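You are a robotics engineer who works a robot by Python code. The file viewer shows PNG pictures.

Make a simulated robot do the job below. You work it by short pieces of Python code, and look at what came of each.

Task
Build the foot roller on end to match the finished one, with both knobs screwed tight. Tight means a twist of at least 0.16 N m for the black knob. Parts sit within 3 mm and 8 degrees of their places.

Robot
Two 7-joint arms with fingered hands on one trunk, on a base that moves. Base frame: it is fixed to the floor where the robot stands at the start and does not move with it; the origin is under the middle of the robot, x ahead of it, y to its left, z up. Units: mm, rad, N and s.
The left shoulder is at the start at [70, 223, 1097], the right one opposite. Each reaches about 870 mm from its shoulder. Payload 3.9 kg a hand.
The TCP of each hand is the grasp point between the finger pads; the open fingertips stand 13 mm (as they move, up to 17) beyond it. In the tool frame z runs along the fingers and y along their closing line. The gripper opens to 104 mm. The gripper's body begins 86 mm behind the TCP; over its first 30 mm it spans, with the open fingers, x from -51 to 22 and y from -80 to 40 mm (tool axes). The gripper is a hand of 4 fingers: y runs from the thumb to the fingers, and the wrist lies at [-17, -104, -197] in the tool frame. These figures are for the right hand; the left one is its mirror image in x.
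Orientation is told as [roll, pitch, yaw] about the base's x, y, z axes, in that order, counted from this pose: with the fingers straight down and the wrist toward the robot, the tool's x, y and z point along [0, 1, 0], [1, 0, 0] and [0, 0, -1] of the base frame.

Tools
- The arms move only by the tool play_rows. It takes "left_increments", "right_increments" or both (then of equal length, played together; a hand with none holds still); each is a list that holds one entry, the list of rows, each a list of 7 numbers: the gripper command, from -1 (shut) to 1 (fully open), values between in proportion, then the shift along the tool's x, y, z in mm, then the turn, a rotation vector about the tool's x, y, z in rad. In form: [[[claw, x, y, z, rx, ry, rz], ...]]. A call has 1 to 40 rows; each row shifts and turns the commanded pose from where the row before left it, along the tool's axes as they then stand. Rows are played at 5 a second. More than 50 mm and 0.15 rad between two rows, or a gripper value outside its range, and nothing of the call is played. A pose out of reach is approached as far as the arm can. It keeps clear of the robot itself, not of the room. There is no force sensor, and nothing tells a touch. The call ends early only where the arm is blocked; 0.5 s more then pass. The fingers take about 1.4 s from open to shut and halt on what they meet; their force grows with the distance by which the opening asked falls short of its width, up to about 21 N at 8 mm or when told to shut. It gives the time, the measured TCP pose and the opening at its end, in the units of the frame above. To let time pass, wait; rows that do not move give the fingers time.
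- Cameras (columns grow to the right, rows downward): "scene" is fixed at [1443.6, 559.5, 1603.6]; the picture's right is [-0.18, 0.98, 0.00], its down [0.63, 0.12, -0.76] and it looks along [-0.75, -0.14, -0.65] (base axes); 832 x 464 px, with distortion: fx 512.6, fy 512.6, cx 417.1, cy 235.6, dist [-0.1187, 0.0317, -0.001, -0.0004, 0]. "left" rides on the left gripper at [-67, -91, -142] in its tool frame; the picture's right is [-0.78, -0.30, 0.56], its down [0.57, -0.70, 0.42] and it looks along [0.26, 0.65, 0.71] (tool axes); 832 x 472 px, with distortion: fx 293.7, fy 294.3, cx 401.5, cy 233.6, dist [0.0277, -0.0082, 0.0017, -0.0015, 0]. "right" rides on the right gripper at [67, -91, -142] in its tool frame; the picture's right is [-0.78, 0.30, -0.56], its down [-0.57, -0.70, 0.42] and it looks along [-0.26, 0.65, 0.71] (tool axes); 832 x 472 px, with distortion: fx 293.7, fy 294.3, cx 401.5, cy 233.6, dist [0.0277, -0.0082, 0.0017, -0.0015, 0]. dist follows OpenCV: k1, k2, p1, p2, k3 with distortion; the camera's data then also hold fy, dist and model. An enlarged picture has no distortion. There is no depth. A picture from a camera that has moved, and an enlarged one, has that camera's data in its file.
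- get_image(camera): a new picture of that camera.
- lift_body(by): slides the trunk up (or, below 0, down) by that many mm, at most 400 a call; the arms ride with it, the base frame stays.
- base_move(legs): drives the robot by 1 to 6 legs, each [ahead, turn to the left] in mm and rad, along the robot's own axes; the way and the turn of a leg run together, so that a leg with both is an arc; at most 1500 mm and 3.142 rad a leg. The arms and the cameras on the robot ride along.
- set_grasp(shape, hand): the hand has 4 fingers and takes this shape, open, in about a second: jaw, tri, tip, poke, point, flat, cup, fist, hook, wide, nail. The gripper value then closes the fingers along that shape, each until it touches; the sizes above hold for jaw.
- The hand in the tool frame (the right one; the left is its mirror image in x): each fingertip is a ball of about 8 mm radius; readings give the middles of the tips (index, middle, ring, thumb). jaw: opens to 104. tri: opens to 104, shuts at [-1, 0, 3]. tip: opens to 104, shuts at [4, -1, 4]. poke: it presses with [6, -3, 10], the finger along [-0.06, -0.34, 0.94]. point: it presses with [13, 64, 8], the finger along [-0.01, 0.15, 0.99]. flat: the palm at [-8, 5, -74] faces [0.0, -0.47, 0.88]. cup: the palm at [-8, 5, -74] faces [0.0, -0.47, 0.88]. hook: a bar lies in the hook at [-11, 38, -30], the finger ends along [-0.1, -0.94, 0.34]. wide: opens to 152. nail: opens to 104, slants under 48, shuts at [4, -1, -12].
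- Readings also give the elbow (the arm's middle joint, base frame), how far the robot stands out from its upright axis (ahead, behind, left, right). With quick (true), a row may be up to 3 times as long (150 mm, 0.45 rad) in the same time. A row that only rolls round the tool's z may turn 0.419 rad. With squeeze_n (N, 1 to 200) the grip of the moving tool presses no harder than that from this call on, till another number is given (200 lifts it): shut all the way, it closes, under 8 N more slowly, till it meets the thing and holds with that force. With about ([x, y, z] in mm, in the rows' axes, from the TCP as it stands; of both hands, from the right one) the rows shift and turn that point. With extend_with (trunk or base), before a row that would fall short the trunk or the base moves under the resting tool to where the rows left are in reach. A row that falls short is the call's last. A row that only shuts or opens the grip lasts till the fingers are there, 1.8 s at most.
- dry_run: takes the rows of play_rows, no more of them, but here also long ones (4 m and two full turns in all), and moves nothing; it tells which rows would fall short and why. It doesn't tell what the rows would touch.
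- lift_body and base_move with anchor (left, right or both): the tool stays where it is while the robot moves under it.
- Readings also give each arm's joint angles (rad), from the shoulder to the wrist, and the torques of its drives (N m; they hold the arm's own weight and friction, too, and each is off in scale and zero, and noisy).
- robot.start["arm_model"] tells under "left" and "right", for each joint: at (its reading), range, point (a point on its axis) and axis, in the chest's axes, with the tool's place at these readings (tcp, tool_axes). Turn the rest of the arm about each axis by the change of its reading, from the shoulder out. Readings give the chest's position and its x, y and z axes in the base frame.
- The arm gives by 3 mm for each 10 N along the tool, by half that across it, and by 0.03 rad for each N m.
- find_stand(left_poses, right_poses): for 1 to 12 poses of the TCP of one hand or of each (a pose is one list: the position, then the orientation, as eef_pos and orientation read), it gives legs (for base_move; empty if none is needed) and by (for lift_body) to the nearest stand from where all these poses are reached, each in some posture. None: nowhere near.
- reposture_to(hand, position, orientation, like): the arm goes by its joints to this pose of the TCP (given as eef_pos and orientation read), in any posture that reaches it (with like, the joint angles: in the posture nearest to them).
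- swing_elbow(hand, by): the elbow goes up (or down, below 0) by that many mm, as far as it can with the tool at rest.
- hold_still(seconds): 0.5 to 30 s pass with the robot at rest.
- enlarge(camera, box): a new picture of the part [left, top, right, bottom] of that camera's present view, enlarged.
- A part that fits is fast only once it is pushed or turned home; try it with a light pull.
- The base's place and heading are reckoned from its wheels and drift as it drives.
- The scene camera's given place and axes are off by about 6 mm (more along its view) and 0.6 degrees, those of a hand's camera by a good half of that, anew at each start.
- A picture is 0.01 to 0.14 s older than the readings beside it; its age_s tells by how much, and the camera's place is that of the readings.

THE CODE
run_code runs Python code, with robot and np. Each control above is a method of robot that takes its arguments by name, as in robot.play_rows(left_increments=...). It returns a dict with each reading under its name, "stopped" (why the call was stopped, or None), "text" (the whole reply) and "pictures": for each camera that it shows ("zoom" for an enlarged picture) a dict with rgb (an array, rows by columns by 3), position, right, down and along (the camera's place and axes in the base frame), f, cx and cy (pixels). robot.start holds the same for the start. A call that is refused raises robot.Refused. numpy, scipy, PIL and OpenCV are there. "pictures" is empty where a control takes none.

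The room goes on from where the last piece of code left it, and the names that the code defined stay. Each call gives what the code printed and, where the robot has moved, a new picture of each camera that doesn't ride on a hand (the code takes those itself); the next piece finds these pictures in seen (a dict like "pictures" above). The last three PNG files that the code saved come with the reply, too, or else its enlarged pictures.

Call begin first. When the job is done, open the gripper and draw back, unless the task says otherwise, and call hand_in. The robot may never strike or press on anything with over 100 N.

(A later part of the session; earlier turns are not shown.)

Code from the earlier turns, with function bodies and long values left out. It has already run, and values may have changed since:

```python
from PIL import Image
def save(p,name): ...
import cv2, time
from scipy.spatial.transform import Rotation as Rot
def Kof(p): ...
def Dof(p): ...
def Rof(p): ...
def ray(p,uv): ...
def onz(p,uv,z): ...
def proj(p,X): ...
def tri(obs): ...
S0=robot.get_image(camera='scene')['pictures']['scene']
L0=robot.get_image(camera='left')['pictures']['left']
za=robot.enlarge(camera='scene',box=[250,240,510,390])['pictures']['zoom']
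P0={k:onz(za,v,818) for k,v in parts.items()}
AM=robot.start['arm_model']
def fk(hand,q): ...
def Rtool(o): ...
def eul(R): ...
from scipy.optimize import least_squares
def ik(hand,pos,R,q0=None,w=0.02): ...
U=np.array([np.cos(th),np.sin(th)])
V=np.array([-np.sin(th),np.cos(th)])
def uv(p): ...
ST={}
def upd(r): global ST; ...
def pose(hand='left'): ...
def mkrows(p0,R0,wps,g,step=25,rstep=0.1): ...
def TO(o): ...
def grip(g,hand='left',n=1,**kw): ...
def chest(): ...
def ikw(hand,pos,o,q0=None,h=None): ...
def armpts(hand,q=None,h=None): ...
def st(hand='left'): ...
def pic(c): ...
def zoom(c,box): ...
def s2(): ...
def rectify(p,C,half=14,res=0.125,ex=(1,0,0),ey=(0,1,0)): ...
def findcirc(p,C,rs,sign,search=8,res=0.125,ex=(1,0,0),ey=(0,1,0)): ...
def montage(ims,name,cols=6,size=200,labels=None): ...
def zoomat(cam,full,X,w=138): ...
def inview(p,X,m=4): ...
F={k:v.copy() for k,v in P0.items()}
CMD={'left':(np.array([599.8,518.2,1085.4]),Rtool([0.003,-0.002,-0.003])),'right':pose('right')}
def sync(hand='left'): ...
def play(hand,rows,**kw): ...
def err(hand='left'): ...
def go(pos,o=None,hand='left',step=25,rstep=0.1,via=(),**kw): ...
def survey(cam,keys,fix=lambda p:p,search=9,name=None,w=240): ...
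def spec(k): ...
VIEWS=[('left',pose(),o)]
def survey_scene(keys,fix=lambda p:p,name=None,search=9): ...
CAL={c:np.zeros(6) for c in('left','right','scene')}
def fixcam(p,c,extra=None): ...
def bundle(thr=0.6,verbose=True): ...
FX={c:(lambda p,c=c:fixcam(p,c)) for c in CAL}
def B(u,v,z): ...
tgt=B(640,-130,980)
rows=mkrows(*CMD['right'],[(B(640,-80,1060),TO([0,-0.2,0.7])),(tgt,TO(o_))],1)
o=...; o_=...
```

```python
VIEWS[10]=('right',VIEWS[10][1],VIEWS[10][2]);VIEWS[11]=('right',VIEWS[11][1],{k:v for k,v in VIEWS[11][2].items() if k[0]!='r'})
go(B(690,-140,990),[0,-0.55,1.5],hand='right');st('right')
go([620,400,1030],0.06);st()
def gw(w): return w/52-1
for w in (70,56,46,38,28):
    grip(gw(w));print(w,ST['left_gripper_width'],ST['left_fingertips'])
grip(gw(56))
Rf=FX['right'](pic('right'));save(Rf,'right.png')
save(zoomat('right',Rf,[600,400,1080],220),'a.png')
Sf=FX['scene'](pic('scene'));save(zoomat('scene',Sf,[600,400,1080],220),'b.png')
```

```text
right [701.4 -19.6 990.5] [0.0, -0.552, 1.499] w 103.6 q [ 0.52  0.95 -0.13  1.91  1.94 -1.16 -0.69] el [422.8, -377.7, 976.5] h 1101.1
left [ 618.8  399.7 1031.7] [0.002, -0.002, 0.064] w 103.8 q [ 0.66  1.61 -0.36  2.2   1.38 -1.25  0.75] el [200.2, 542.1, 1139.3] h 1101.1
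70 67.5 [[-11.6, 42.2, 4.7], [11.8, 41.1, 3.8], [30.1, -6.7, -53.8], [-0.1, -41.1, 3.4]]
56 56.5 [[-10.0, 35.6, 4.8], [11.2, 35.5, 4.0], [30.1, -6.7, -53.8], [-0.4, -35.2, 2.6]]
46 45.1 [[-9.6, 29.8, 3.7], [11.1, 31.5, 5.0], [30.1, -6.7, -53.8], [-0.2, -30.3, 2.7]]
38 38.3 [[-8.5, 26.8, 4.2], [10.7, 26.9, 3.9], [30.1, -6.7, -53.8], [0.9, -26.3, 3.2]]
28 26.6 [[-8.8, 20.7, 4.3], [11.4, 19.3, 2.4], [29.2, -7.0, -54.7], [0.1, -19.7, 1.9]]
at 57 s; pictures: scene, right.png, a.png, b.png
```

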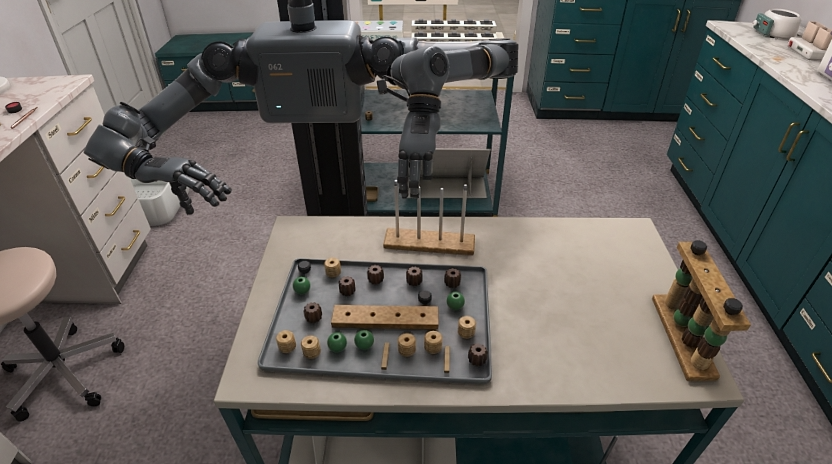

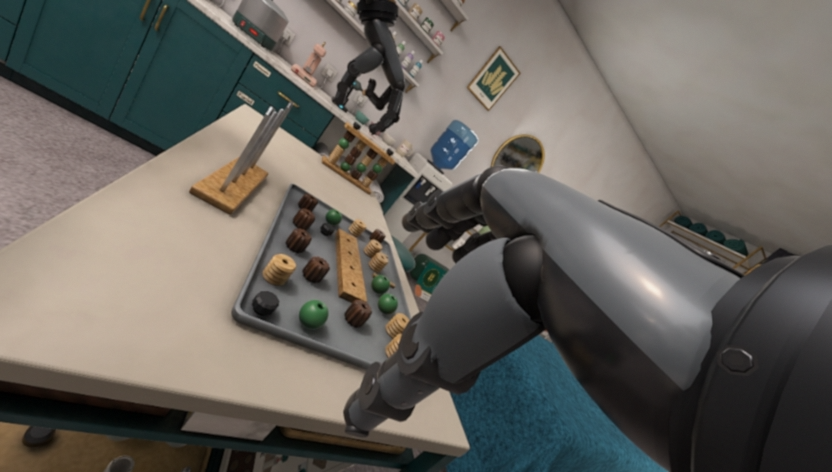

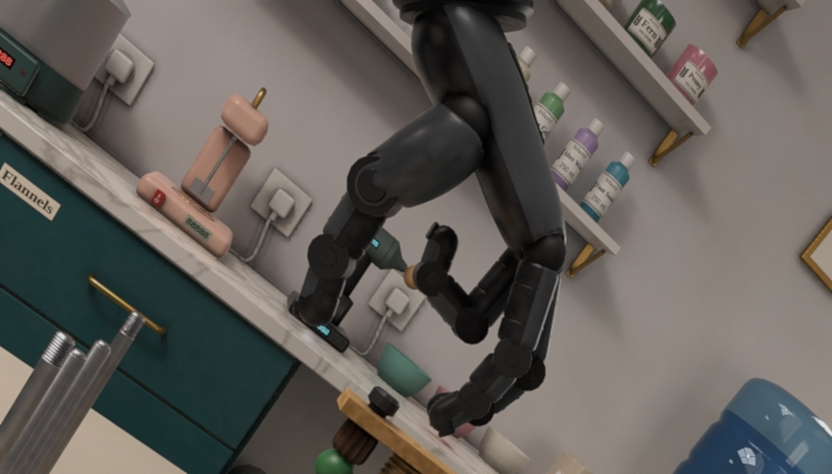

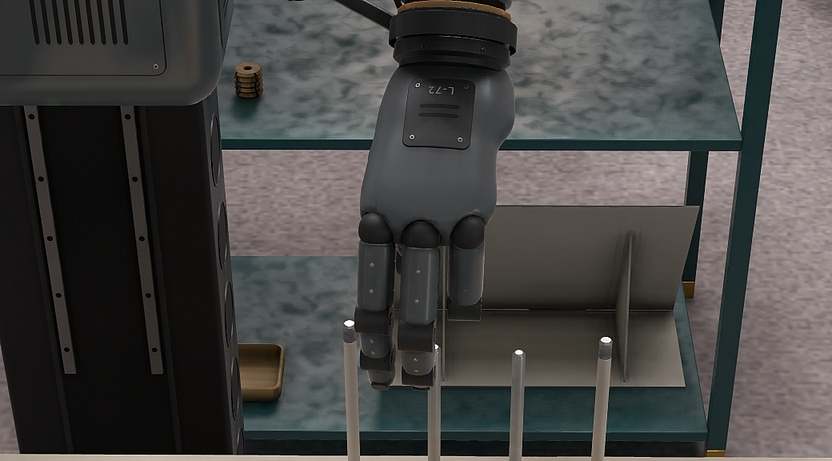

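```python
def planeview(p,C,ex,ey,half=50,res=0.125,grid=10,name=None,marks=(),circles=()):
    im,n=rectify(p,C,half,res,ex,ey);im=im.copy();ov=im.copy()
    if grid:
        for a in np.arange(-(half//grid)*grid,half+1e-6,grid):
            i=int(round(n+a/res));c=(0,255,255) if abs(a)>1e-6 else (255,0,0)
            cv2.line(ov,(i,0),(i,2*n),c,1);cv2.line(ov,(0,i),(2*n,i),c,1)
            cv2.putText(im,'%d'%a,(i+2,12),cv2.FONT_HERSHEY_SIMPLEX,0.35,(255,255,0),1);cv2.putText(im,'%d'%a,(2,i-2),cv2.FONT_HERSHEY_SIMPLEX,0.35,(255,255,0),1)
        im=cv2.addWeighted(im,0.72,ov,0.28,0)
    for (a,b,r) in circles: cv2.circle(im,(int(round(n+a/res)),int(round(n+b/res))),int(round(r/res)),(255,0,255),1)
    if name:Image.fromarray(im).save(name)
    return im
def gam(im,g=0.6): return (255*(im/255.)**g).astype(np.uint8)
z=FX['right'](zoomat('right',Rf,[620,400,1070],200));p,R=CMD['left']
im=planeview(z,p+[0,0,30],R[:,1],[0,0,-1],80,0.18);Image.fromarray(gam(im)).save('a.png')
Sf=FX['scene'](pic('scene'))
z=FX['scene'](zoom('scene',[250,240,510,390]))
planeview(z,B(800,230,795),[*V,0],[*U,0],280,0.5,20,'b.png')
z=FX['scene'](zoomat('scene',Sf,[510,420,800],140))
planeview(z,[511,421,798],[-0.0583,0.998,0],[0.998,0.0583,0],130,0.25,10,'c.png');
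```

```text
at 57 s; pictures: a.png, b.png, c.png
```

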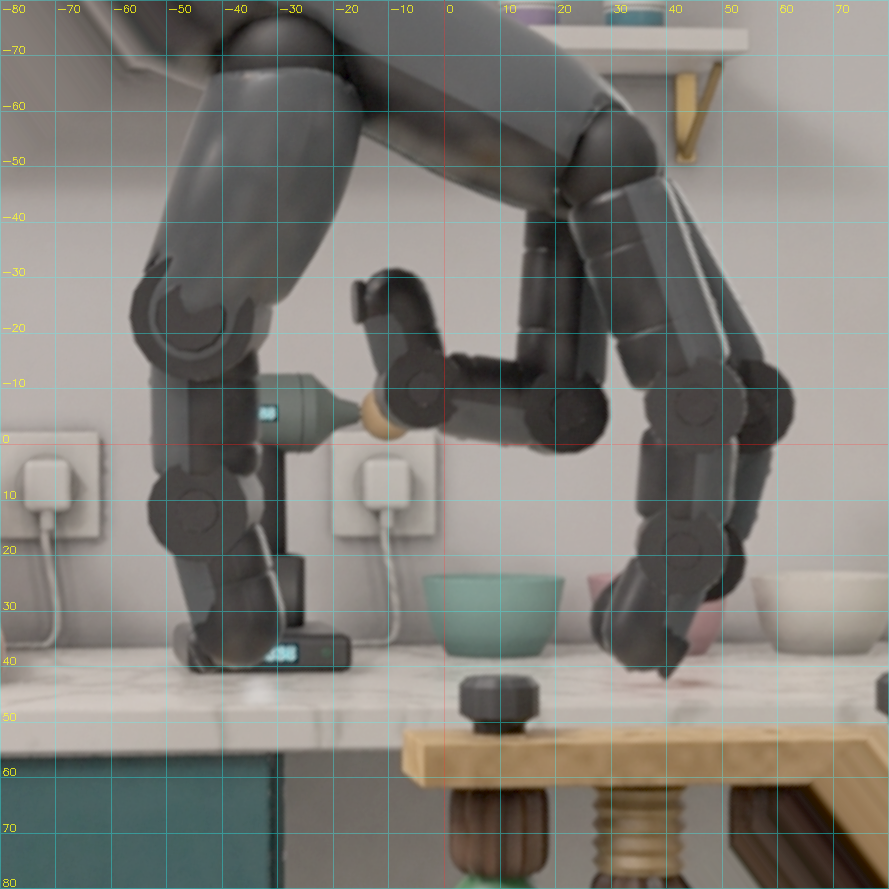

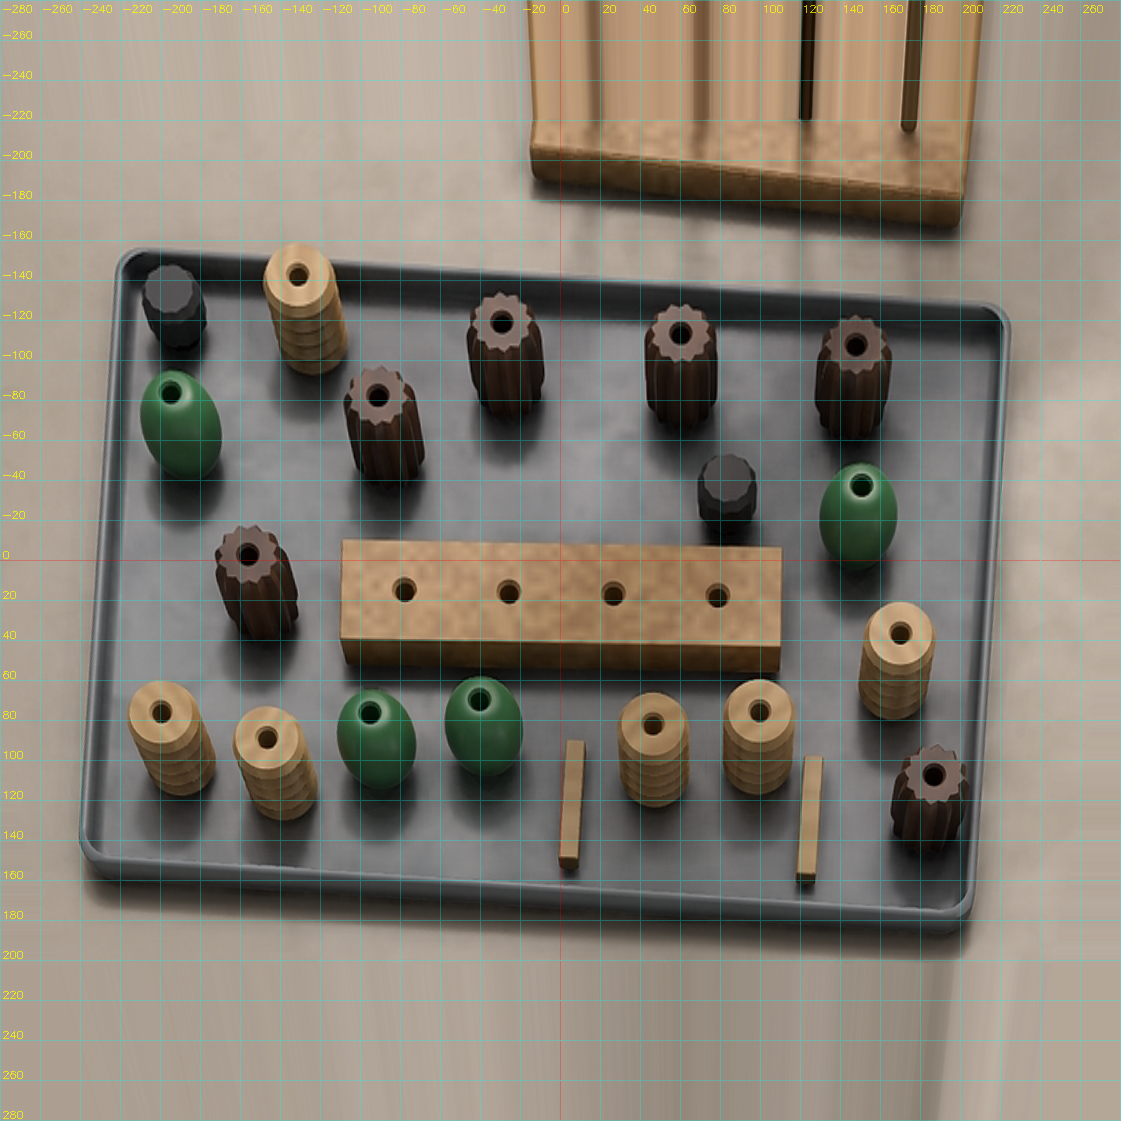

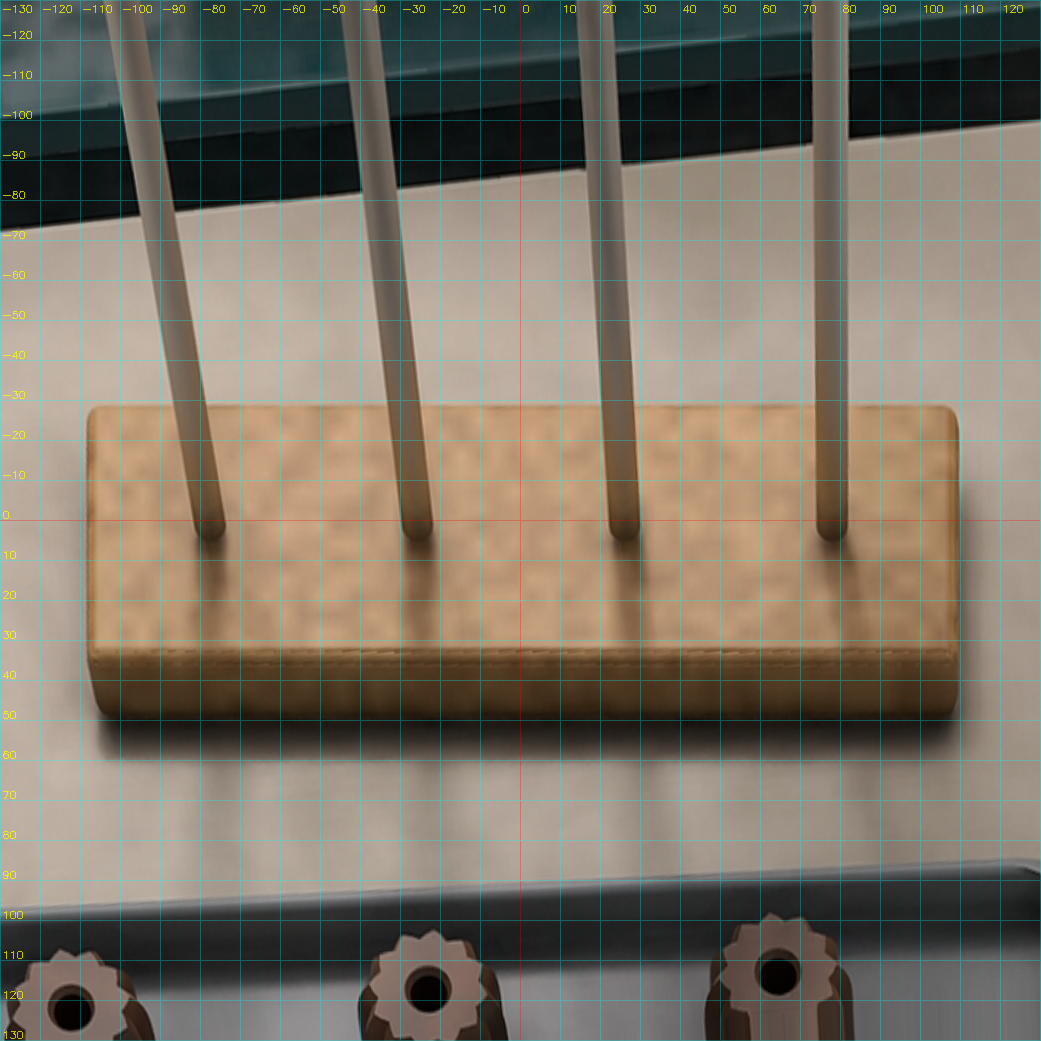

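```python
K={'K1':tri([(FX['scene'](za),(191,75))]*1+[(FX['left'](L0),(602,80))])[0],'K2':None}
zaf=FX['scene'](za)
K={'K1':onz(zaf,(191,74),806),'K2':onz(zaf,(554,163),806)};print(K)
left_parts=set(P0)
RAD={'W':18.5,'D':20,'G':20}
def segd(X,a,b):
    a=np.array(a,float);b=np.array(b,float);t=np.clip(((X-a)@(b-a))/((b-a)@(b-a)),0,1);return np.linalg.norm(X-a-t[:,None]*(b-a),axis=1)
def cyld(X,c,r,z0,z1):
    a=np.hypot(X[:,0]-c[0],X[:,1]-c[1])-r;b=np.maximum(X[:,2]-z1,z0-X[:,2])
    return np.hypot(np.maximum(a,0),np.maximum(b,0))+np.minimum(np.maximum(a,b),0)
def boxd(X,c,yaw,half):
    Y=np.abs((X-c)@Rot.from_euler('z',yaw).as_matrix())-half
    return np.linalg.norm(np.maximum(Y,0),axis=1)+np.minimum(Y.max(1),0)
RIM=[B(800-152,230-220,795),B(800-126,230+223,795),B(800+178,230+202,795),B(800+149,230-240,795)]
BOARD_ON_TRAY=True
def obst(X,skip=()):
    d={}
    for k in left_parts:
        if k not in skip:
            d[k]=cyld(X,F[k],RAD[k[0]],780,820) if k[0]!='G' else np.linalg.norm(X-[F[k][0],F[k][1],803],axis=1)-20
    for k in K:
        if k not in skip:d[k]=cyld(X,K[k],15.5,780,807)
    if BOARD_ON_TRAY and 'board' not in skip:d['board']=boxd(X,np.r_[(F['b1'][:2]+F['b4'][:2])/2,792],0.155,np.array([25,110.5,10]))
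    d['rim']=np.min([segd(X,RIM[i],RIM[(i+1)%4]) for i in range(4)],0)-4
    d['stick']=np.minimum(segd(X,B(885,238,788),B(945,234,788)),segd(X,B(893,356,788),B(953,353,788)))-6
    for k in('r1','r2','r3','r4'):
        if k not in skip:d[k]=np.minimum(cyld(X,F[k],4,780,F[k][2]),cyld(X,F[k],20,780,934))
    return d
def handsph(w,hand='left'):
    h=w/2;S=[(0,-h-8,3,8.5),(0,-h-15,6,4.5),(0,-h-17,-18,11),(0,-h-17,-50,13),(0,-35,-85,22)]
    for x in(-10,11):S+=[(x,h+8,4,8.5),(x,h+12,7,4.5),(x,h+17,-10,10),(x,h+22,-35,11),(x,32,-80,13)]
    S+=[(30,22,-36,10),(30,-4,-38,9),(33,28,-80,13),(10,-10,-105,38),(12,-45,-130,42),(15,-72,-160,46),(-67,-91,-142,30),(-40,-90,-160,20),(17,-104,-197,50)]
    S=np.array(S,float)
    if hand=='right':S[:,0]*=-1
    return S
def clear_hand(p,R,w,skip=(),hand='left',sel=None):
    S=handsph(w,hand)
    if sel=='f':S=S[:18]
    if sel=='b':S=S[18:]
    X=p+S[:,:3]@R.T;d=obst(X,skip);k=min(d,key=lambda k:(d[k]-S[:,3]).min());return float((d[k]-S[:,3]).min()),k
def clear_arm(hand,q=None,h=None):
    pts,p,R=armpts(hand,q,h)
    X=np.array([pts[3]+(pts[5]-pts[3])*t for t in np.linspace(0,1,15)]+[pts[1]+(pts[3]-pts[1])*t for t in np.linspace(0,1,8)])
    d=obst(X);k=min(d,key=lambda k:d[k].min());return float(d[k].min()-55),k
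def simik(hand,q,p1,R1,n=12,h=None):
    c,Rc=chest();c=c.copy()
    if h is not None:c[2]=h
    q=np.array(q,float);rg=np.array(AM[hand]['range']);p1=Rc.T@(np.array(p1)-c);R1=Rc.T@R1
    p0,R0,_=fk(hand,q);rv=Rot.from_matrix(R1@R0.T).as_rotvec()
    for t in list(np.linspace(0,1,n+1)[1:])+[1,1,1]:
        pt=p0+(p1-p0)*t;Rt=Rot.from_rotvec(rv*t).as_matrix()@R0
        p,R,pts=fk(hand,q);ax=[];Rq=np.eye(3)
        for i in range(7):
            a=np.array(AM[hand]['axis'][i]);ax.append(Rq@a);Rq=Rq@Rot.from_rotvec(a*(q[i]-AM[hand]['at'][i])).as_matrix()
        J=np.array([np.r_[np.cross(ax[i],p-pts[i])/300,ax[i]] for i in range(7)]).T
        e=np.r_[(pt-p)/300,Rot.from_matrix(Rt@R.T).as_rotvec()]
        q=np.clip(q+J.T@np.linalg.solve(J@J.T+2e-3*np.eye(6),e),rg[:,0],rg[:,1])
    p,R,_=fk(hand,q)
    return q,np.linalg.norm(p-p1)+200*Rot.from_matrix(R@R1.T).magnitude()
def scan(k,w=52,z=806,yaws=np.arange(-1.8,1.3,0.15),c=None,show=True):
    c=F[k] if c is None else c;out=[]
    for y in yaws:
        p=np.array([c[0],c[1],z]);R=TO(y)
        cf=clear_hand(p,R,w,[k],sel='f');cb=clear_hand(p,R,w,[k],sel='b')
        if cf[0]<1.5 or cb[0]<15:continue
        q,e=simik('left',ST['left_joint angles'],p,R);ca=clear_arm('left',q)
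        rg=np.array(AM['left']['range']);mg=min((q-rg[:,0]).min(),(rg[:,1]-q).min())
        if e<3 and q[3]>0.5:out.append((round(y,2),round(cf[0]),cf[1],round(cb[0]),round(ca[0]),round(mg,2)))
    if show:print(k,' '.join(f'[{a} f{b}{c_} b{d} a{e} m{f}]' for a,b,c_,d,e,f in out))
    return out
for k in P0:scan(k,yaws=np.arange(-1.8,1.3,0.3))
```

```text
{'K1': array([660.27, 155.49, 806.  ]), 'K2': array([703.92, 441.39, 806.  ])}
W1 [-1.5 f3K1 b27 a-2 m0.73]
D1 [-1.8 f14rim b59 a4 m0.41] [-1.5 f3D4 b28 a3 m0.61] [-0.3 f2D4 b17 a2 m0.47] [0.6 f3rim b32 a-12 m0.46] [0.9 f10rim b51 a-10 m0.3] [1.2 f15D2 b68 a-14 m0.11]
D2 [-1.8 f13D1 b52 a-5 m0.3] [-1.5 f12D3 b23 a-8 m0.5] [1.2 f6K2 b36 a-11 m0.26]
D3 [-1.8 f11D2 b63 a8 m0.18] [-1.5 f13D2 b53 a18 m0.37] [-1.2 f11D2 b20 a26 m0.59] [0.9 f7G2 b18 a5 m0.58] [1.2 f19G2 b34 a6 m0.42]
G1 [-0.3 f5rim b67 a-16 m0.68] [0.0 f5K1 b67 a-7 m0.67] [0.3 f3K1 b67 a1 m0.57] [0.6 f9K1 b68 a6 m0.38] [0.9 f3rim b69 a10 m0.2]
D4 [-1.8 f4W1 b68 a8 m0.43] [-1.5 f13D1 b65 a5 m0.63] [-1.2 f2D1 b47 a4 m0.82] [-0.3 f7board b54 a-11 m0.61] [0.0 f7board b58 a-17 m0.58] [0.3 f7board b60 a-17 m0.59] [1.2 f7W1 b61 a-11 m0.11]
G2 [-0.3 f4board b47 a10 m1.01] [0.6 f2W2 b59 a-6 m0.84] [0.9 f5W2 b59 a1 m0.67] [1.2 f10K2 b59 a3 m0.48]
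D5 [-0.6 f8board b74 a-7 m1.05] [-0.3 f16W3 b74 a-15 m0.99] [0.0 f15W3 b74 a-19 m0.9] [0.3 f17board b74 a-17 m0.73] [0.6 f7board b75 a-10 m0.55]
W2 [-0.6 f6W6 b65 a16 m0.52] [-0.3 f6D6 b67 a6 m0.95]
W3 [-0.6 f4rim b55 a18 m0.76] [-0.3 f9rim b56 a6 m0.82] [0.0 f10rim b57 a7 m0.81] [0.3 f9rim b58 a19 m0.75] [0.6 f4W4 b59 a45 m0.64]
W4 [0.6 f2rim b59 a21 m0.73]
G3 [-0.3 f2W4 b57 a5 m1.01] [0.0 f5board b58 a-3 m1.01] [0.3 f5board b59 a-8 m0.92] [0.6 f9board b60 a-4 m0.77] [0.9 f5G4 b61 a12 m0.63]
G4 [-0.3 f2board b68 a10 m1.09] [0.6 f2board b66 a-6 m0.78] [0.9 f4stick b64 a-5 m0.63] [1.2 f2stick b63 a11 m0.51]
W5 [-0.3 f8stick b55 a16 m0.89] [0.0 f8board b56 a10 m1.05] [0.3 f8board b56 a9 m1.02] [0.6 f12board b57 a7 m0.88] [0.9 f5W6 b59 a9 m0.73]
W6 [-0.3 f7W5 b64 a10 m0.82]
D6
at 57 s; pictures: none, as the robot has not moved
```

```python
def jac(hand,q):
    p,R,pts=fk(hand,q);ax=[];Rq=np.eye(3)
    for i in range(7):
        a=np.array(AM[hand]['axis'][i]);ax.append(Rq@a);Rq=Rq@Rot.from_rotvec(a*(q[i]-AM[hand]['at'][i])).as_matrix()
    J=np.array([np.r_[np.cross(ax[i],p-pts[i])/300,ax[i]] for i in range(7)]).T
    Je=np.array([np.cross(ax[i],pts[3]-pts[i])[2] if i<3 else 0 for i in range(7)])
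    return p,R,J,Je
def elbowup(hand,q,mg=0.25,n=25):
    rg=np.array(AM[hand]['range']);pt,Rt,_,_=jac(hand,q);q=q.copy()
    for i in range(n):
        p,R,J,Je=jac(hand,q);nv=np.linalg.svd(J)[2][-1];g=Je@nv
        if abs(g)<8:break
        q2=q+np.sign(g)*nv*0.12
        for j in range(2):
            p,R,J,Je=jac(hand,q2);q2=q2+J.T@np.linalg.solve(J@J.T+1e-4*np.eye(6),np.r_[(pt-p)/300,Rot.from_matrix(Rt@R.T).as_rotvec()])
        if min((q2-rg[:,0]).min(),(rg[:,1]-q2).min())<mg:break
        q=q2
    return q
for k,y in [('W1',-1.5),('D1',-1.6),('D2',-1.7),('D3',-1.5),('G1',0.0),('D4',-1.5),('G2',-0.3),('D5',0),('W2',-0.3),('W3',0),('W4',0.3),('G3',0.4),('G4',0.6),('W5',0.2),('W6',-0.3),('D6',0.2)]:
    s=k
    for h in (1100,1150,1200,1250):
        q,e=simik('left',ST['left_joint angles'],[F[k][0],F[k][1],806],TO(y),h=h)
        if e>3: s+=f' | {h}: e{e:.0f}';continue
        a0=clear_arm('left',q,h)[0];q=elbowup('left',q);s+=f' | {h}: a{a0:.0f} up{clear_arm("left",q,h)[0]:.0f} q4 {q[3]:.2f}'
    print(s)
```

```text
W1 | 1100: a-2 up63 q4 1.62 | 1150: a10 up68 q4 1.56 | 1200: a19 up74 q4 1.46 | 1250: a29 up76 q4 1.33
D1 | 1100: a2 up71 q4 1.42 | 1150: a19 up82 q4 1.34 | 1200: a33 up88 q4 1.24 | 1250: a49 up92 q4 1.09
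D2 | 1100: a-7 up57 q4 1.20 | 1150: a10 up64 q4 1.12 | 1200: a26 up71 q4 0.99 | 1250: a44 up79 q4 0.77
D3 | 1100: a17 up56 q4 1.04 | 1150: a26 up63 q4 0.93 | 1200: a35 up66 q4 0.77 | 1250: a49 up63 q4 0.39
G1 | 1100: a-7 up94 q4 1.88 | 1150: a7 up101 q4 1.79 | 1200: a22 up106 q4 1.68 | 1250: a39 up108 q4 1.54
D4 | 1100: a5 up82 q4 1.29 | 1150: a22 up89 q4 1.22 | 1200: a40 up93 q4 1.11 | 1250: a53 up98 q4 0.92
G2 | 1100: a9 up48 q4 1.42 | 1150: a15 up52 q4 1.34 | 1200: a22 up54 q4 1.24 | 1250: a28 up55 q4 1.10
D5 | 1100: a-19 up95 q4 1.59 | 1150: a-2 up98 q4 1.50 | 1200: a16 up105 q4 1.39 | 1250: a35 up110 q4 1.23
W2 | 1100: a6 up59 q4 0.88 | 1150: a19 up64 q4 0.74 | 1200: a37 up64 q4 0.46 | 1250: e18
W3 | 1100: a6 up121 q4 1.08 | 1150: a35 up127 q4 0.98 | 1200: a70 up128 q4 0.80 | 1250: e6
W4 | 1100: a3 up114 q4 1.07 | 1150: a31 up120 q4 0.96 | 1200: a66 up122 q4 0.77 | 1250: e13
G3 | 1100: a-9 up103 q4 1.21 | 1150: a13 up109 q4 1.12 | 1200: a38 up117 q4 0.98 | 1250: a70 up116 q4 0.74
G4 | 1100: a-6 up95 q4 1.26 | 1150: a11 up101 q4 1.17 | 1200: a31 up109 q4 1.03 | 1250: a56 up109 q4 0.83
W5 | 1100: a8 up99 q4 1.18 | 1150: a30 up105 q4 1.09 | 1200: a47 up108 q4 0.94 | 1250: a64 up102 q4 0.66
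W6 | 1100: a9 up72 q4 0.73 | 1150: a35 up78 q4 0.56 | 1200: e5 | 1250: e49
D6 | 1100: a36 up41 q4 0.30 | 1150: e15 | 1200: e42 | 1250: e50
at 57 s; pictures: none, as the robot has not moved
```

```python
rg=np.array(AM['left']['range'])
q0=elbowup('left',np.array(ST['left_joint angles']));print(q0)
for k in('r1','r2','r3','r4'):
  for h in (1100,1030,960,900):
    s=f'{k} {h}'
    for y in (0.06,-0.3,-0.6):
      for z in (940,):
        q,e=simik('left',ST['left_joint angles'],[F[k][0],F[k][1],z],TO(y),h=h)
        m=np.minimum(q-rg[:,0],rg[:,1]-q)
        s+=f' | y{y} e{e:.0f} m{m.min():.2f}(j{m.argmin()+1}) elz{armpts("left",q,h)[0][3][2]:.0f}'
    print(s)
```

```text
[ 2.38  1.78 -2.26  2.23  1.47 -0.92  0.79]
r1 1100 | y0.06 e133 m0.00(j4) elz1297 | y-0.3 e63 m0.00(j4) elz1289 | y-0.6 e0 m0.04(j4) elz1261
r1 1030 | y0.06 e91 m0.00(j4) elz1229 | y-0.3 e15 m0.00(j4) elz1214 | y-0.6 e0 m0.10(j4) elz1197
r1 960 | y0.06 e1 m0.00(j4) elz1144 | y-0.3 e0 m0.10(j4) elz1135 | y-0.6 e0 m0.22(j4) elz1124
r1 900 | y0.06 e0 m0.14(j4) elz1069 | y-0.3 e0 m0.23(j4) elz1064 | y-0.6 e0 m0.33(j4) elz957
r2 1100 | y0.06 e74 m0.00(j4) elz1308 | y-0.3 e0 m0.01(j4) elz1286 | y-0.6 e0 m0.15(j4) elz1263
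r2 1030 | y0.06 e35 m0.00(j4) elz1235 | y-0.3 e0 m0.08(j4) elz1214 | y-0.6 e0 m0.21(j4) elz1199
r2 960 | y0.06 e0 m0.07(j4) elz1154 | y-0.3 e0 m0.19(j4) elz1138 | y-0.6 e0 m0.32(j2) elz1126
r2 900 | y0.06 e0 m0.20(j2) elz1083 | y-0.3 e0 m0.26(j2) elz1076 | y-0.6 e0 m0.35(j5) elz1062
r3 1100 | y0.06 e0 m0.00(j4) elz1313 | y-0.3 e0 m0.14(j4) elz1279 | y-0.6 e0 m0.29(j4) elz1260
r3 1030 | y0.06 e0 m0.06(j4) elz1236 | y-0.3 e0 m0.20(j2) elz1213 | y-0.6 e0 m0.30(j2) elz1199
r3 960 | y0.06 e0 m0.10(j2) elz1156 | y-0.3 e0 m0.19(j2) elz1142 | y-0.6 e0 m0.28(j5) elz1130
r3 900 | y0.06 e0 m0.16(j2) elz1086 | y-0.3 e0 m0.24(j2) elz1075 | y-0.6 e0 m0.32(j5) elz1062
r4 1100 | y0.06 e0 m0.13(j4) elz1300 | y-0.3 e0 m0.29(j2) elz1269 | y-0.6 e0 m0.33(j5) elz1252
r4 1030 | y0.06 e0 m0.12(j2) elz1227 | y-0.3 e0 m0.23(j2) elz1205 | y-0.6 e0 m0.29(j5) elz1191
r4 960 | y0.06 e0 m0.12(j2) elz1152 | y-0.3 e0 m0.23(j2) elz1134 | y-0.6 e0 m0.29(j5) elz1122
r4 900 | y0.06 e0 m0.15(j2) elz1089 | y-0.3 e0 m0.26(j2) elz1073 | y-0.6 e0 m0.31(j5) elz1060
at 57 s; pictures: none, as the robot has not moved
```

```python
def trunk(h,anchor='left'):
    by=h-ST['chest position'][2]
    if abs(by)<8:return
    h0=ST['chest position'][2]
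    kw={'anchor':anchor} if anchor else {}
    upd(robot.lift_body(by=float(by),**kw))
    dh=ST['chest position'][2]-h0
    for hd in('left','right'):
        if anchor not in(hd,'both'):CMD[hd]=(CMD[hd][0]+[0,0,dh],CMD[hd][1])
    e,er=err('left')
    if np.linalg.norm(e)>3.5:print('  trunk err',e,er)
def elbow(by,hand='left'):
    try: upd(robot.swing_elbow(hand=hand,by=float(by)))
    except robot.Refused as ex: print('  elbow refused',str(ex)[:100])
def safe_down(p1,R1,need=25):
    q,e=simik('left',ST['left_joint angles'],p1,R1);return clear_arm('left',q)[0],e,q
go(B(690,-150,1190),[0,-0.55,1.5],hand='right');st('right')
trunk(1130);st();print(err(),err('right'))
k='W5';y=0.2
go([F[k][0],F[k][1],1020],y);st();print(safe_down([F[k][0],F[k][1],806],TO(y)))
elbow(150);st();print(err());print(safe_down([F[k][0],F[k][1],806],TO(y)))
```

```text
right [ 704.5  -26.4 1188.4] [0.002, -0.55, 1.497] w 103.6 q [ 0.95  1.02 -0.08  1.74  2.04 -1.36 -0.42] el [481.7, -355.5, 1069.3] h 1102.6
left [ 618.9  399.6 1031.7] [0.0, 0.002, 0.065] w 54.7 q [ 0.59  1.59 -0.36  2.22  1.31 -1.2   0.77] el [196.8, 543.3, 1159.4] h 1129.5
(array([-1.1, -0.4,  1.7]), array([-0.12,  2.  ,  5.  ])) (array([-1.02,  1.99, -1.5 ]), array([ 1.06,  0.78, -2.48]))
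left [ 839.5  427.4 1019.4] [-0.002, 0.008, 0.2] w 54.8 q [ 1.22  0.86 -0.79  1.18  1.01 -1.28  0.52] el [399.3, 440.4, 1115.9] h 1129.5
(19.551760530288192, np.float64(9.308927220093406e-06), array([ 0.95,  0.73, -0.9 ,  1.07,  0.83, -0.9 ,  0.6 ]))
left [ 839.2  427.3 1019.7] [-0.005, 0.005, 0.201] w 54.8 q [ 1.89  0.99 -2.01  1.23  1.78 -0.76  0.64] el [386.2, 425.8, 1265.4] h 1129.6
(array([-0.86, -0.87, -0.3 ]), array([-5.9 ,  3.9 ,  1.01]))
(99.22575396225903, np.float64(7.854859166157114e-05), array([ 1.58,  0.8 , -2.18,  1.13,  1.51, -0.37,  0.97]))
at 64 s; pictures: scene
```

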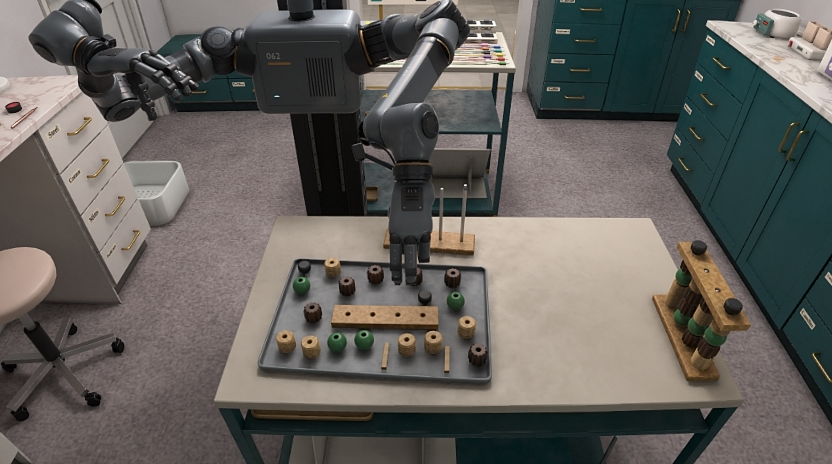

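```python
def est(hand='left'):
    p,R=pose(hand);return 0.5*(p+CMD[hand][0]),R
def wcam(raw,hand='left',ps=None):
    # picture with calibrated camera, placed by the best pose estimate
    q=fixcam(raw,hand);p,R=pose(hand);pe=est(hand)[0] if ps is None else ps
    q['position']=q['position']+(pe-p);return q
def look(X,spc,search=6,w=138,cam='left',**kw):
    fx=(lambda r:wcam(r,cam)) if cam!='scene' else FX['scene']
    if 'tmpl' not in look.__dict__:look.tmpl={}
    if cam=='scene':full=fx(S0)
    else:
        if cam not in look.tmpl:
            raw=pic(cam);p,R=pose(cam);look.tmpl[cam]=({k:v for k,v in raw.items()},R.T@(raw['position']-p),R.T@Rof(raw))
        raw,t,Rc=look.tmpl[cam];p,R=pose(cam);raw=dict(raw);raw['position']=p+R@t;raw['right'],raw['down'],raw['along']=(R@Rc).T;full=fx(raw)
    z=fx(zoomat(cam,full,X,w))
    if spc is None:return z
    Xm,r,sc,vis=findcirc(z,X,spc[0],spc[1],search,**kw)
    return Xm,sc,vis,z
HOLE=([4.5],1)
def down_to(p1,step=25):
    while CMD['left'][0][2]>p1[2]+0.01:
        z=max(p1[2],CMD['left'][0][2]-60)
        ca,e,q=safe_down([p1[0],p1[1],z],CMD['left'][1])
        if ca<30:
            elbow(100);ca,e,q=safe_down([p1[0],p1[1],z],CMD['left'][1])
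        assert ca>22 and e<3,(ca,e)
        r=go([p1[0],p1[1],z],step=step)
        assert not r['stopped']
down_to([F[k][0],F[k][1],850]);st();print(err(),clear_arm('left'))
X,sc,vis,z=look(F[k],HOLE,w=200);print(X-F[k],sc);save(z,'a.png')
```

```text
left [838.5 428.5 851. ] [-0.005, 0.005, 0.201] w 54.8 q [ 1.68  0.86 -2.18  1.21  1.59 -0.43  0.9 ] el [413.5, 413.6, 1199.1] h 1127.2
(array([-1.56,  0.33,  1.  ]), array([-5.9 ,  3.9 ,  1.01])) (129.912072498348, 'r2')
[ 1.5  -4.62  0.  ] 0.14676612615585327
at 67 s; pictures: scene, a.png
```

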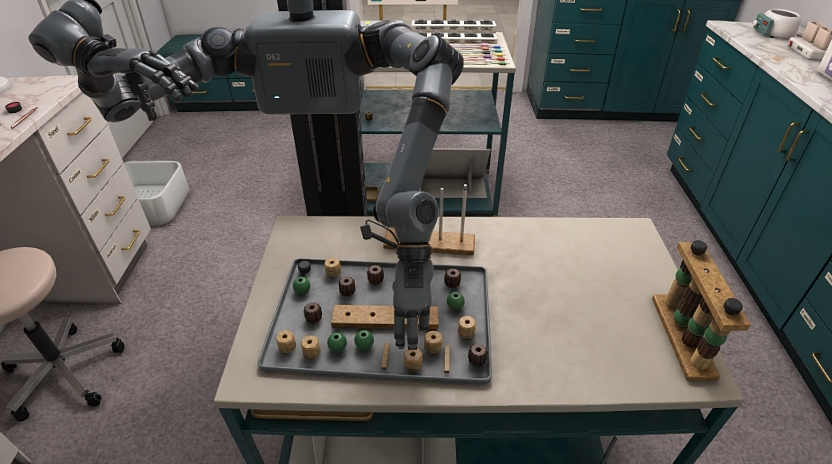

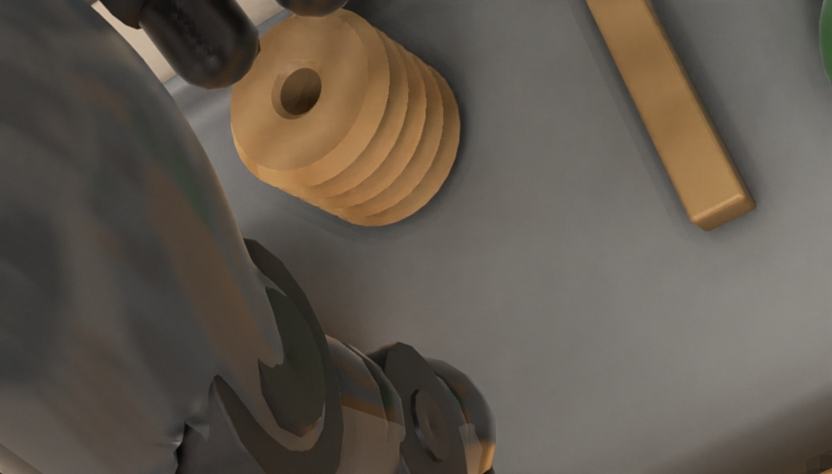

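```python
print(ST['text'])
z=FX['scene'](zoom('scene',[250,240,510,390]));save(z,'a.png')
save(pic('left'),'left.png')
o=survey_scene(list(F),FX['scene'],search=6)
for kk,v in o.items():print(kk,v['X']-F[kk],round(v['sc'],2))
```

```text
time_s: 67.4
left_eef_pos: [838.5, 428.5, 851.0]
left_orientation: [-0.005, 0.005, 0.201]
left_gripper_width: 54.8
left_shape: tri
left_fingertips: [[-10.2, 36.5, 4.2], [10.6, 35.5, 3.5], [30.2, -6.4, -54.0], [-0.3, -37.0, 2.6]]
left_joint angles: [1.677, 0.859, -2.18, 1.206, 1.59, -0.431, 0.901]
left_joint torques: [17.84, 6.56, 4.61, -7.14, -0.64, 0.36, 0.14]
left_elbow: [413.5, 413.6, 1199.1]
right_eef_pos: [704.4, -27.6, 1215.8]
right_orientation: [0.001, -0.551, 1.495]
right_gripper_width: 103.6
right_shape: jaw
right_fingertips: [[12.3, 58.6, 2.8], [-11.0, 60.3, 3.6], [-35.1, 59.3, 0.5], [0.0, -60.1, 1.0]]
right_joint angles: [0.958, 1.038, -0.087, 1.731, 2.054, -1.356, -0.422]
right_joint torques: [14.91, 7.13, 6.32, 1.02, 0.01, 0.87, 0.12]
right_elbow: [477.3, -360.5, 1096.6]
left joints allow a turn about the tool's z of: [0.0, -1.222]
trunk travel left (down, up): [-582.0, 358.0]
robot x, y, heading: [128.9, 20.8, 0.169]
stands out: [837.0, 243.0, 416.0, 513.0]
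chest position: [130.2, 21.3, 1127.2]
chest axes: [[0.9856, 0.1691, -0.0001], [-0.1691, 0.9856, 0.0002], [0.0001, -0.0002, 1.0]]
D5 [-0.12  0.    0.  ] 1.41
W3 [0. 0. 0.] 1.21
W4 [0. 0. 0.] 1.21
G3 [0. 0. 0.] 1.35
G4 [0. 0. 0.] 1.31
b1 [0. 0. 0.] 1.24
b2 [0. 0. 0.] 1.25
W1 [0.12 0.   0.  ] 1.21
D1 [ 0.12 -0.12  0.  ] 1.39
G1 [0. 0. 0.] 1.34
D4 [0. 0. 0.] 1.37
r1 [0.62 4.12 0.  ] 0.08
r2 [4.88 3.   0.  ] 0.24
r3 [0.   0.12 0.  ] 0.96
r4 [0.25 0.   0.  ] 1.11
G2 [0. 0. 0.] 1.32
W2 [0. 0. 0.] 1.22
W5 [-3.75  4.62  0.  ] 0.27
W6 [0. 0. 0.] 1.15
b3 [ 1.62 -2.88  0.  ] 0.31
b4 [-4.38 -1.12  0.  ] 0.3
D2 [-3.62  0.38  0.  ] 0.43
D3 [ 0.   -0.12  0.  ] 1.35
D6 [0. 0. 0.] 1.41
at 67 s; pictures: a.png, left.png
```

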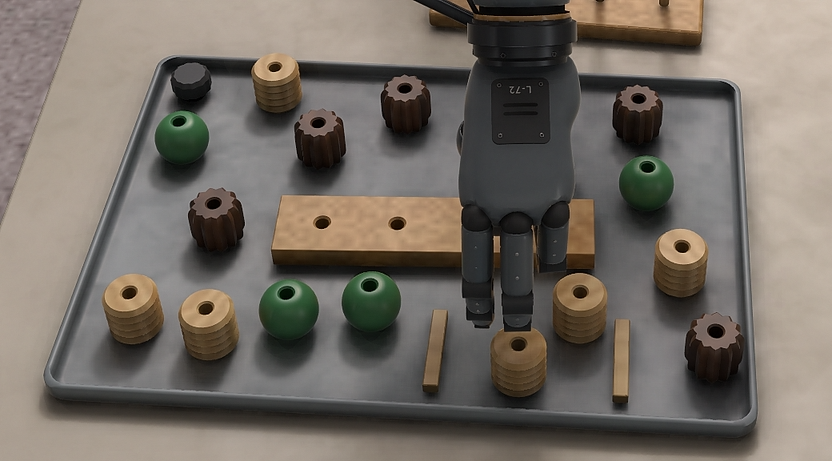

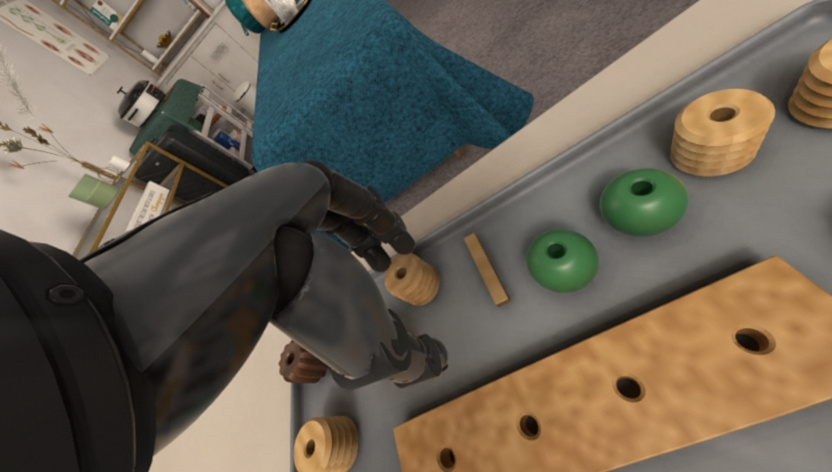

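```python
F[k]=onz(z,(518,345),818.4);print(F[k])
X,sc,vis,zz=look(F[k],HOLE,cam='scene',w=138);print(X,sc);F[k]=X
X,sc,vis,zz=look(F[k],HOLE,w=138);print(X,sc)
for v in VIEWS: v[2].pop('W5',None)
scan(k,yaws=np.arange(-0.6,1,0.2))
```

```text
[872.14 446.2  818.4 ]
[872.02 446.2  818.4 ] 1.0800690650939941
[874.52 445.45 818.4 ] 0.882193922996521
W5
at 67 s; pictures: 219_zoom.png, 220_zoom.png
```

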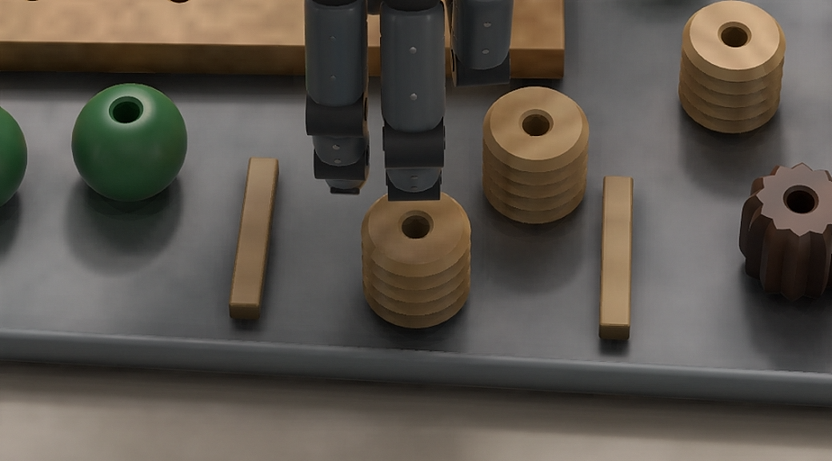

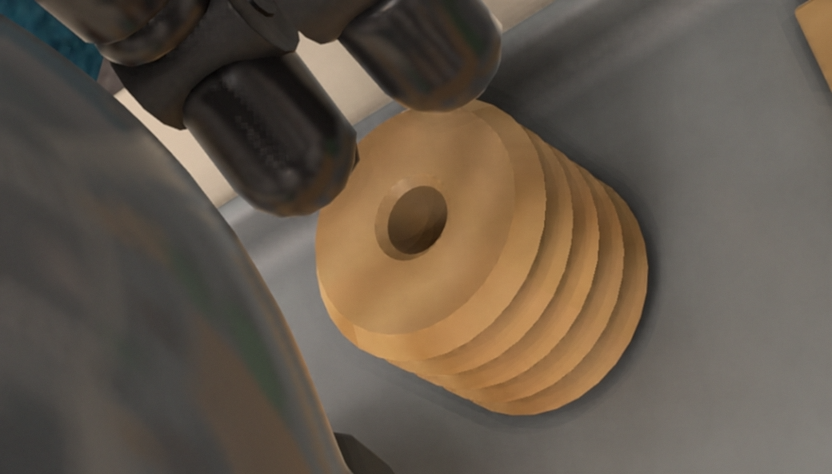

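```python
def pnp(keys,cam='left',thr=0.6,prior=(3,4),verbose=True,w=240):
    o=survey(cam,keys,lambda r:wcam(r,cam),5,None,w)
    o={k:v for k,v in o.items() if v['sc']>thr}
    p0=est(cam)[0]
    rays=[(ray(wcam(v['cam'],cam),v['uv']),F[k]) for k,v in o.items()]
    def f(x):
        R=Rot.from_rotvec(x[3:]/1000).as_matrix();out=[]
        for (oo,d),X in rays:
            o2=p0+R@(oo-p0)+x[:3];d2=R@d;out+=list(np.cross(X-o2,d2)/0.12)
        return np.r_[out,x[:3]/prior[0],x[3:]/prior[1]]
    s=least_squares(f,np.zeros(6),loss='soft_l1')
    if verbose:print('pnp',list(o),s.x,'res',np.abs(s.fun[:-6]).max()*0.12)
    return s.x
x=pnp([q for q in F if q!='W5'])
zl=wcam(pic('left'));zs=FX['scene'](zoom('scene',[330,330,470,400]))
ims=[]
for zz_ in (796,800):
    for pp in (zl,zs):ims.append(planeview(pp,B(950,220,zz_),[*V,0],[*U,0],40,0.16,10))
montage(ims,'a.png',cols=2,size=500)
```

```text
pnp ['W2', 'D6', 'b2', 'b3', 'G3', 'G4', 'W4', 'b1'] [-2.77  0.6   0.28  0.5  -0.52  0.05] res 0.10816811143227112
at 67 s; pictures: a.png
```

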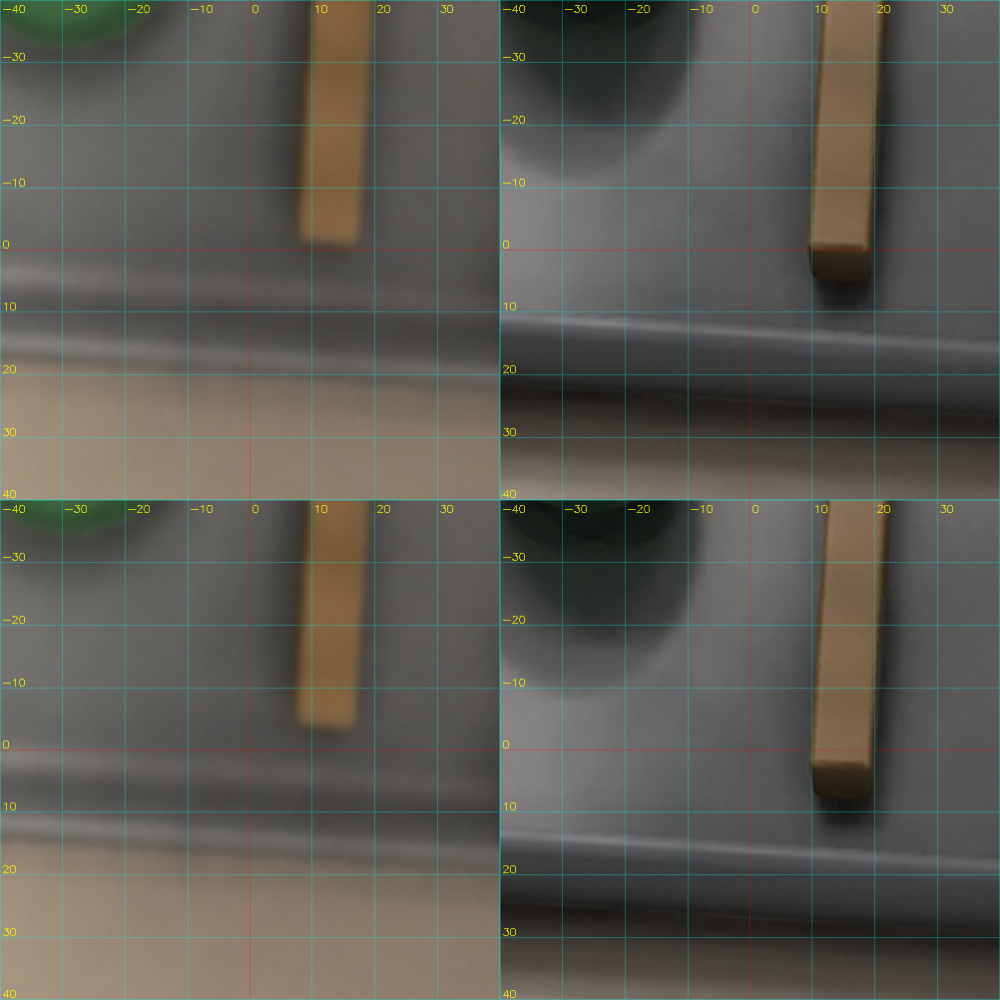

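```python
RIM=[r_+[2*U[0],2*U[1],0] for r_ in RIM]
Xw=np.array([874.5,445.5,818.4])
for y_ in (0.0,0.2,0.4,0.6):
    p=np.array([Xw[0],Xw[1],814]);print(y_,clear_hand(np.r_[F[k][:2],814],TO(y_),52,[k],sel='f'),safe_down(p,TO(y_)))
rows=mkrows(*CMD['left'],[([Xw[0],Xw[1],850],TO(0.3)),([Xw[0],Xw[1],814],TO(0.3))],gw(54))
print(robot.dry_run(left_increments=[rows])['text'])
```

```text
0.0 (2.5016436932181545, 'rim') (76.81483231588925, np.float64(0.040630065388862435), array([ 1.39,  0.62, -1.71,  0.58,  1.94, -0.6 ,  0.01]))
0.2 (2.5000092716929423, 'rim') (87.73061940448167, np.float64(0.003285475967583714), array([ 1.46,  0.66, -1.97,  0.75,  1.8 , -0.51,  0.51]))
0.4 (2.5152961546625257, 'rim') (89.9720791866651, np.float64(0.001253756070021971), array([ 1.52,  0.63, -2.12,  0.81,  1.68, -0.53,  0.92]))
0.6 (2.500184347465277, 'rim') (87.49187918280646, np.float64(0.0012682198330420471), array([ 1.54,  0.58, -2.19,  0.78,  1.63, -0.62,  1.19]))
every row is in reach
left fingertips at the last pose, as now bent (base frame): [[911.0, 447.0, 810.0], [904.0, 467.0, 810.0], [858.0, 473.0, 868.0], [838.0, 435.0, 812.0]]
at 67 s; pictures: scene
```

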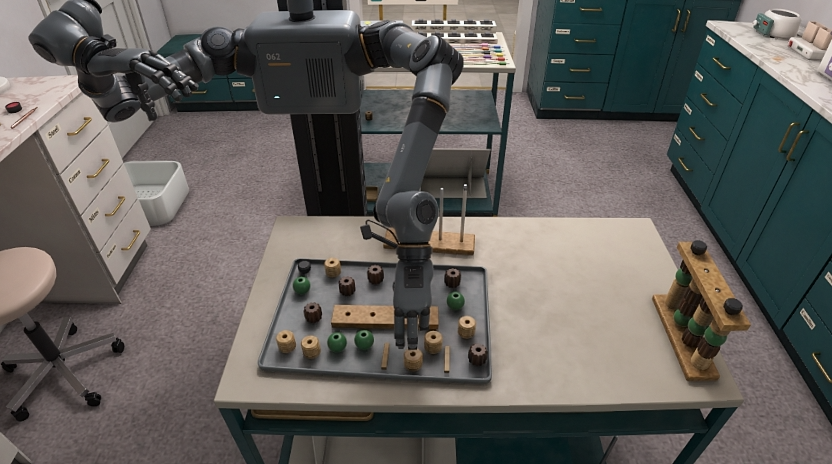

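```python
def centre(Xguess,off=(0.7,0.5),search=7):
    X,sc,vis,z=look(Xguess,HOLE,search)
    p,R=est();d=X-p;d[2]=0;d=d-R@np.array([off[0],off[1],0]);d[2]=0
    return X,sc,d,z
go([Xw[0],Xw[1],840],0.25);st()
X,sc,d,z=centre(Xw);print(X,sc,d)
assert sc>0.6
p=CMD['left'][0]+d;go([p[0],p[1],838]);go([p[0],p[1],814],step=8);st();print(err())
X,sc,d,z=centre(X);print(X,sc,d)
save(look(X-[0,0,15],None,w=220),'a.png')
save(look(X-[0,0,10],None,w=138,cam='scene'),'b.png')
```

```text
left [873.1 447.3 839.2] [-0.005, 0.008, 0.248] w 54.8 q [ 1.53  0.7  -2.    0.83  1.77 -0.55  0.62] el [439.3, 390.0, 1150.5] h 1127.2
[873.75 446.38 818.4 ] 0.8662315011024475 [-0.36 -0.83  0.  ]
left [872.6 445.7 813.7] [-0.005, 0.006, 0.248] w 54.8 q [ 1.47  0.66 -1.99  0.78  1.75 -0.52  0.62] el [436.9, 383.4, 1130.7] h 1127.2
(array([-1.54,  1.03, -0.3 ]), array([-6.32,  4.58, -1.98]))
[874.12 446.   818.4 ] 0.8100402355194092 [0.44 0.01 0.  ]
at 70 s; pictures: scene, a.png, b.png
```

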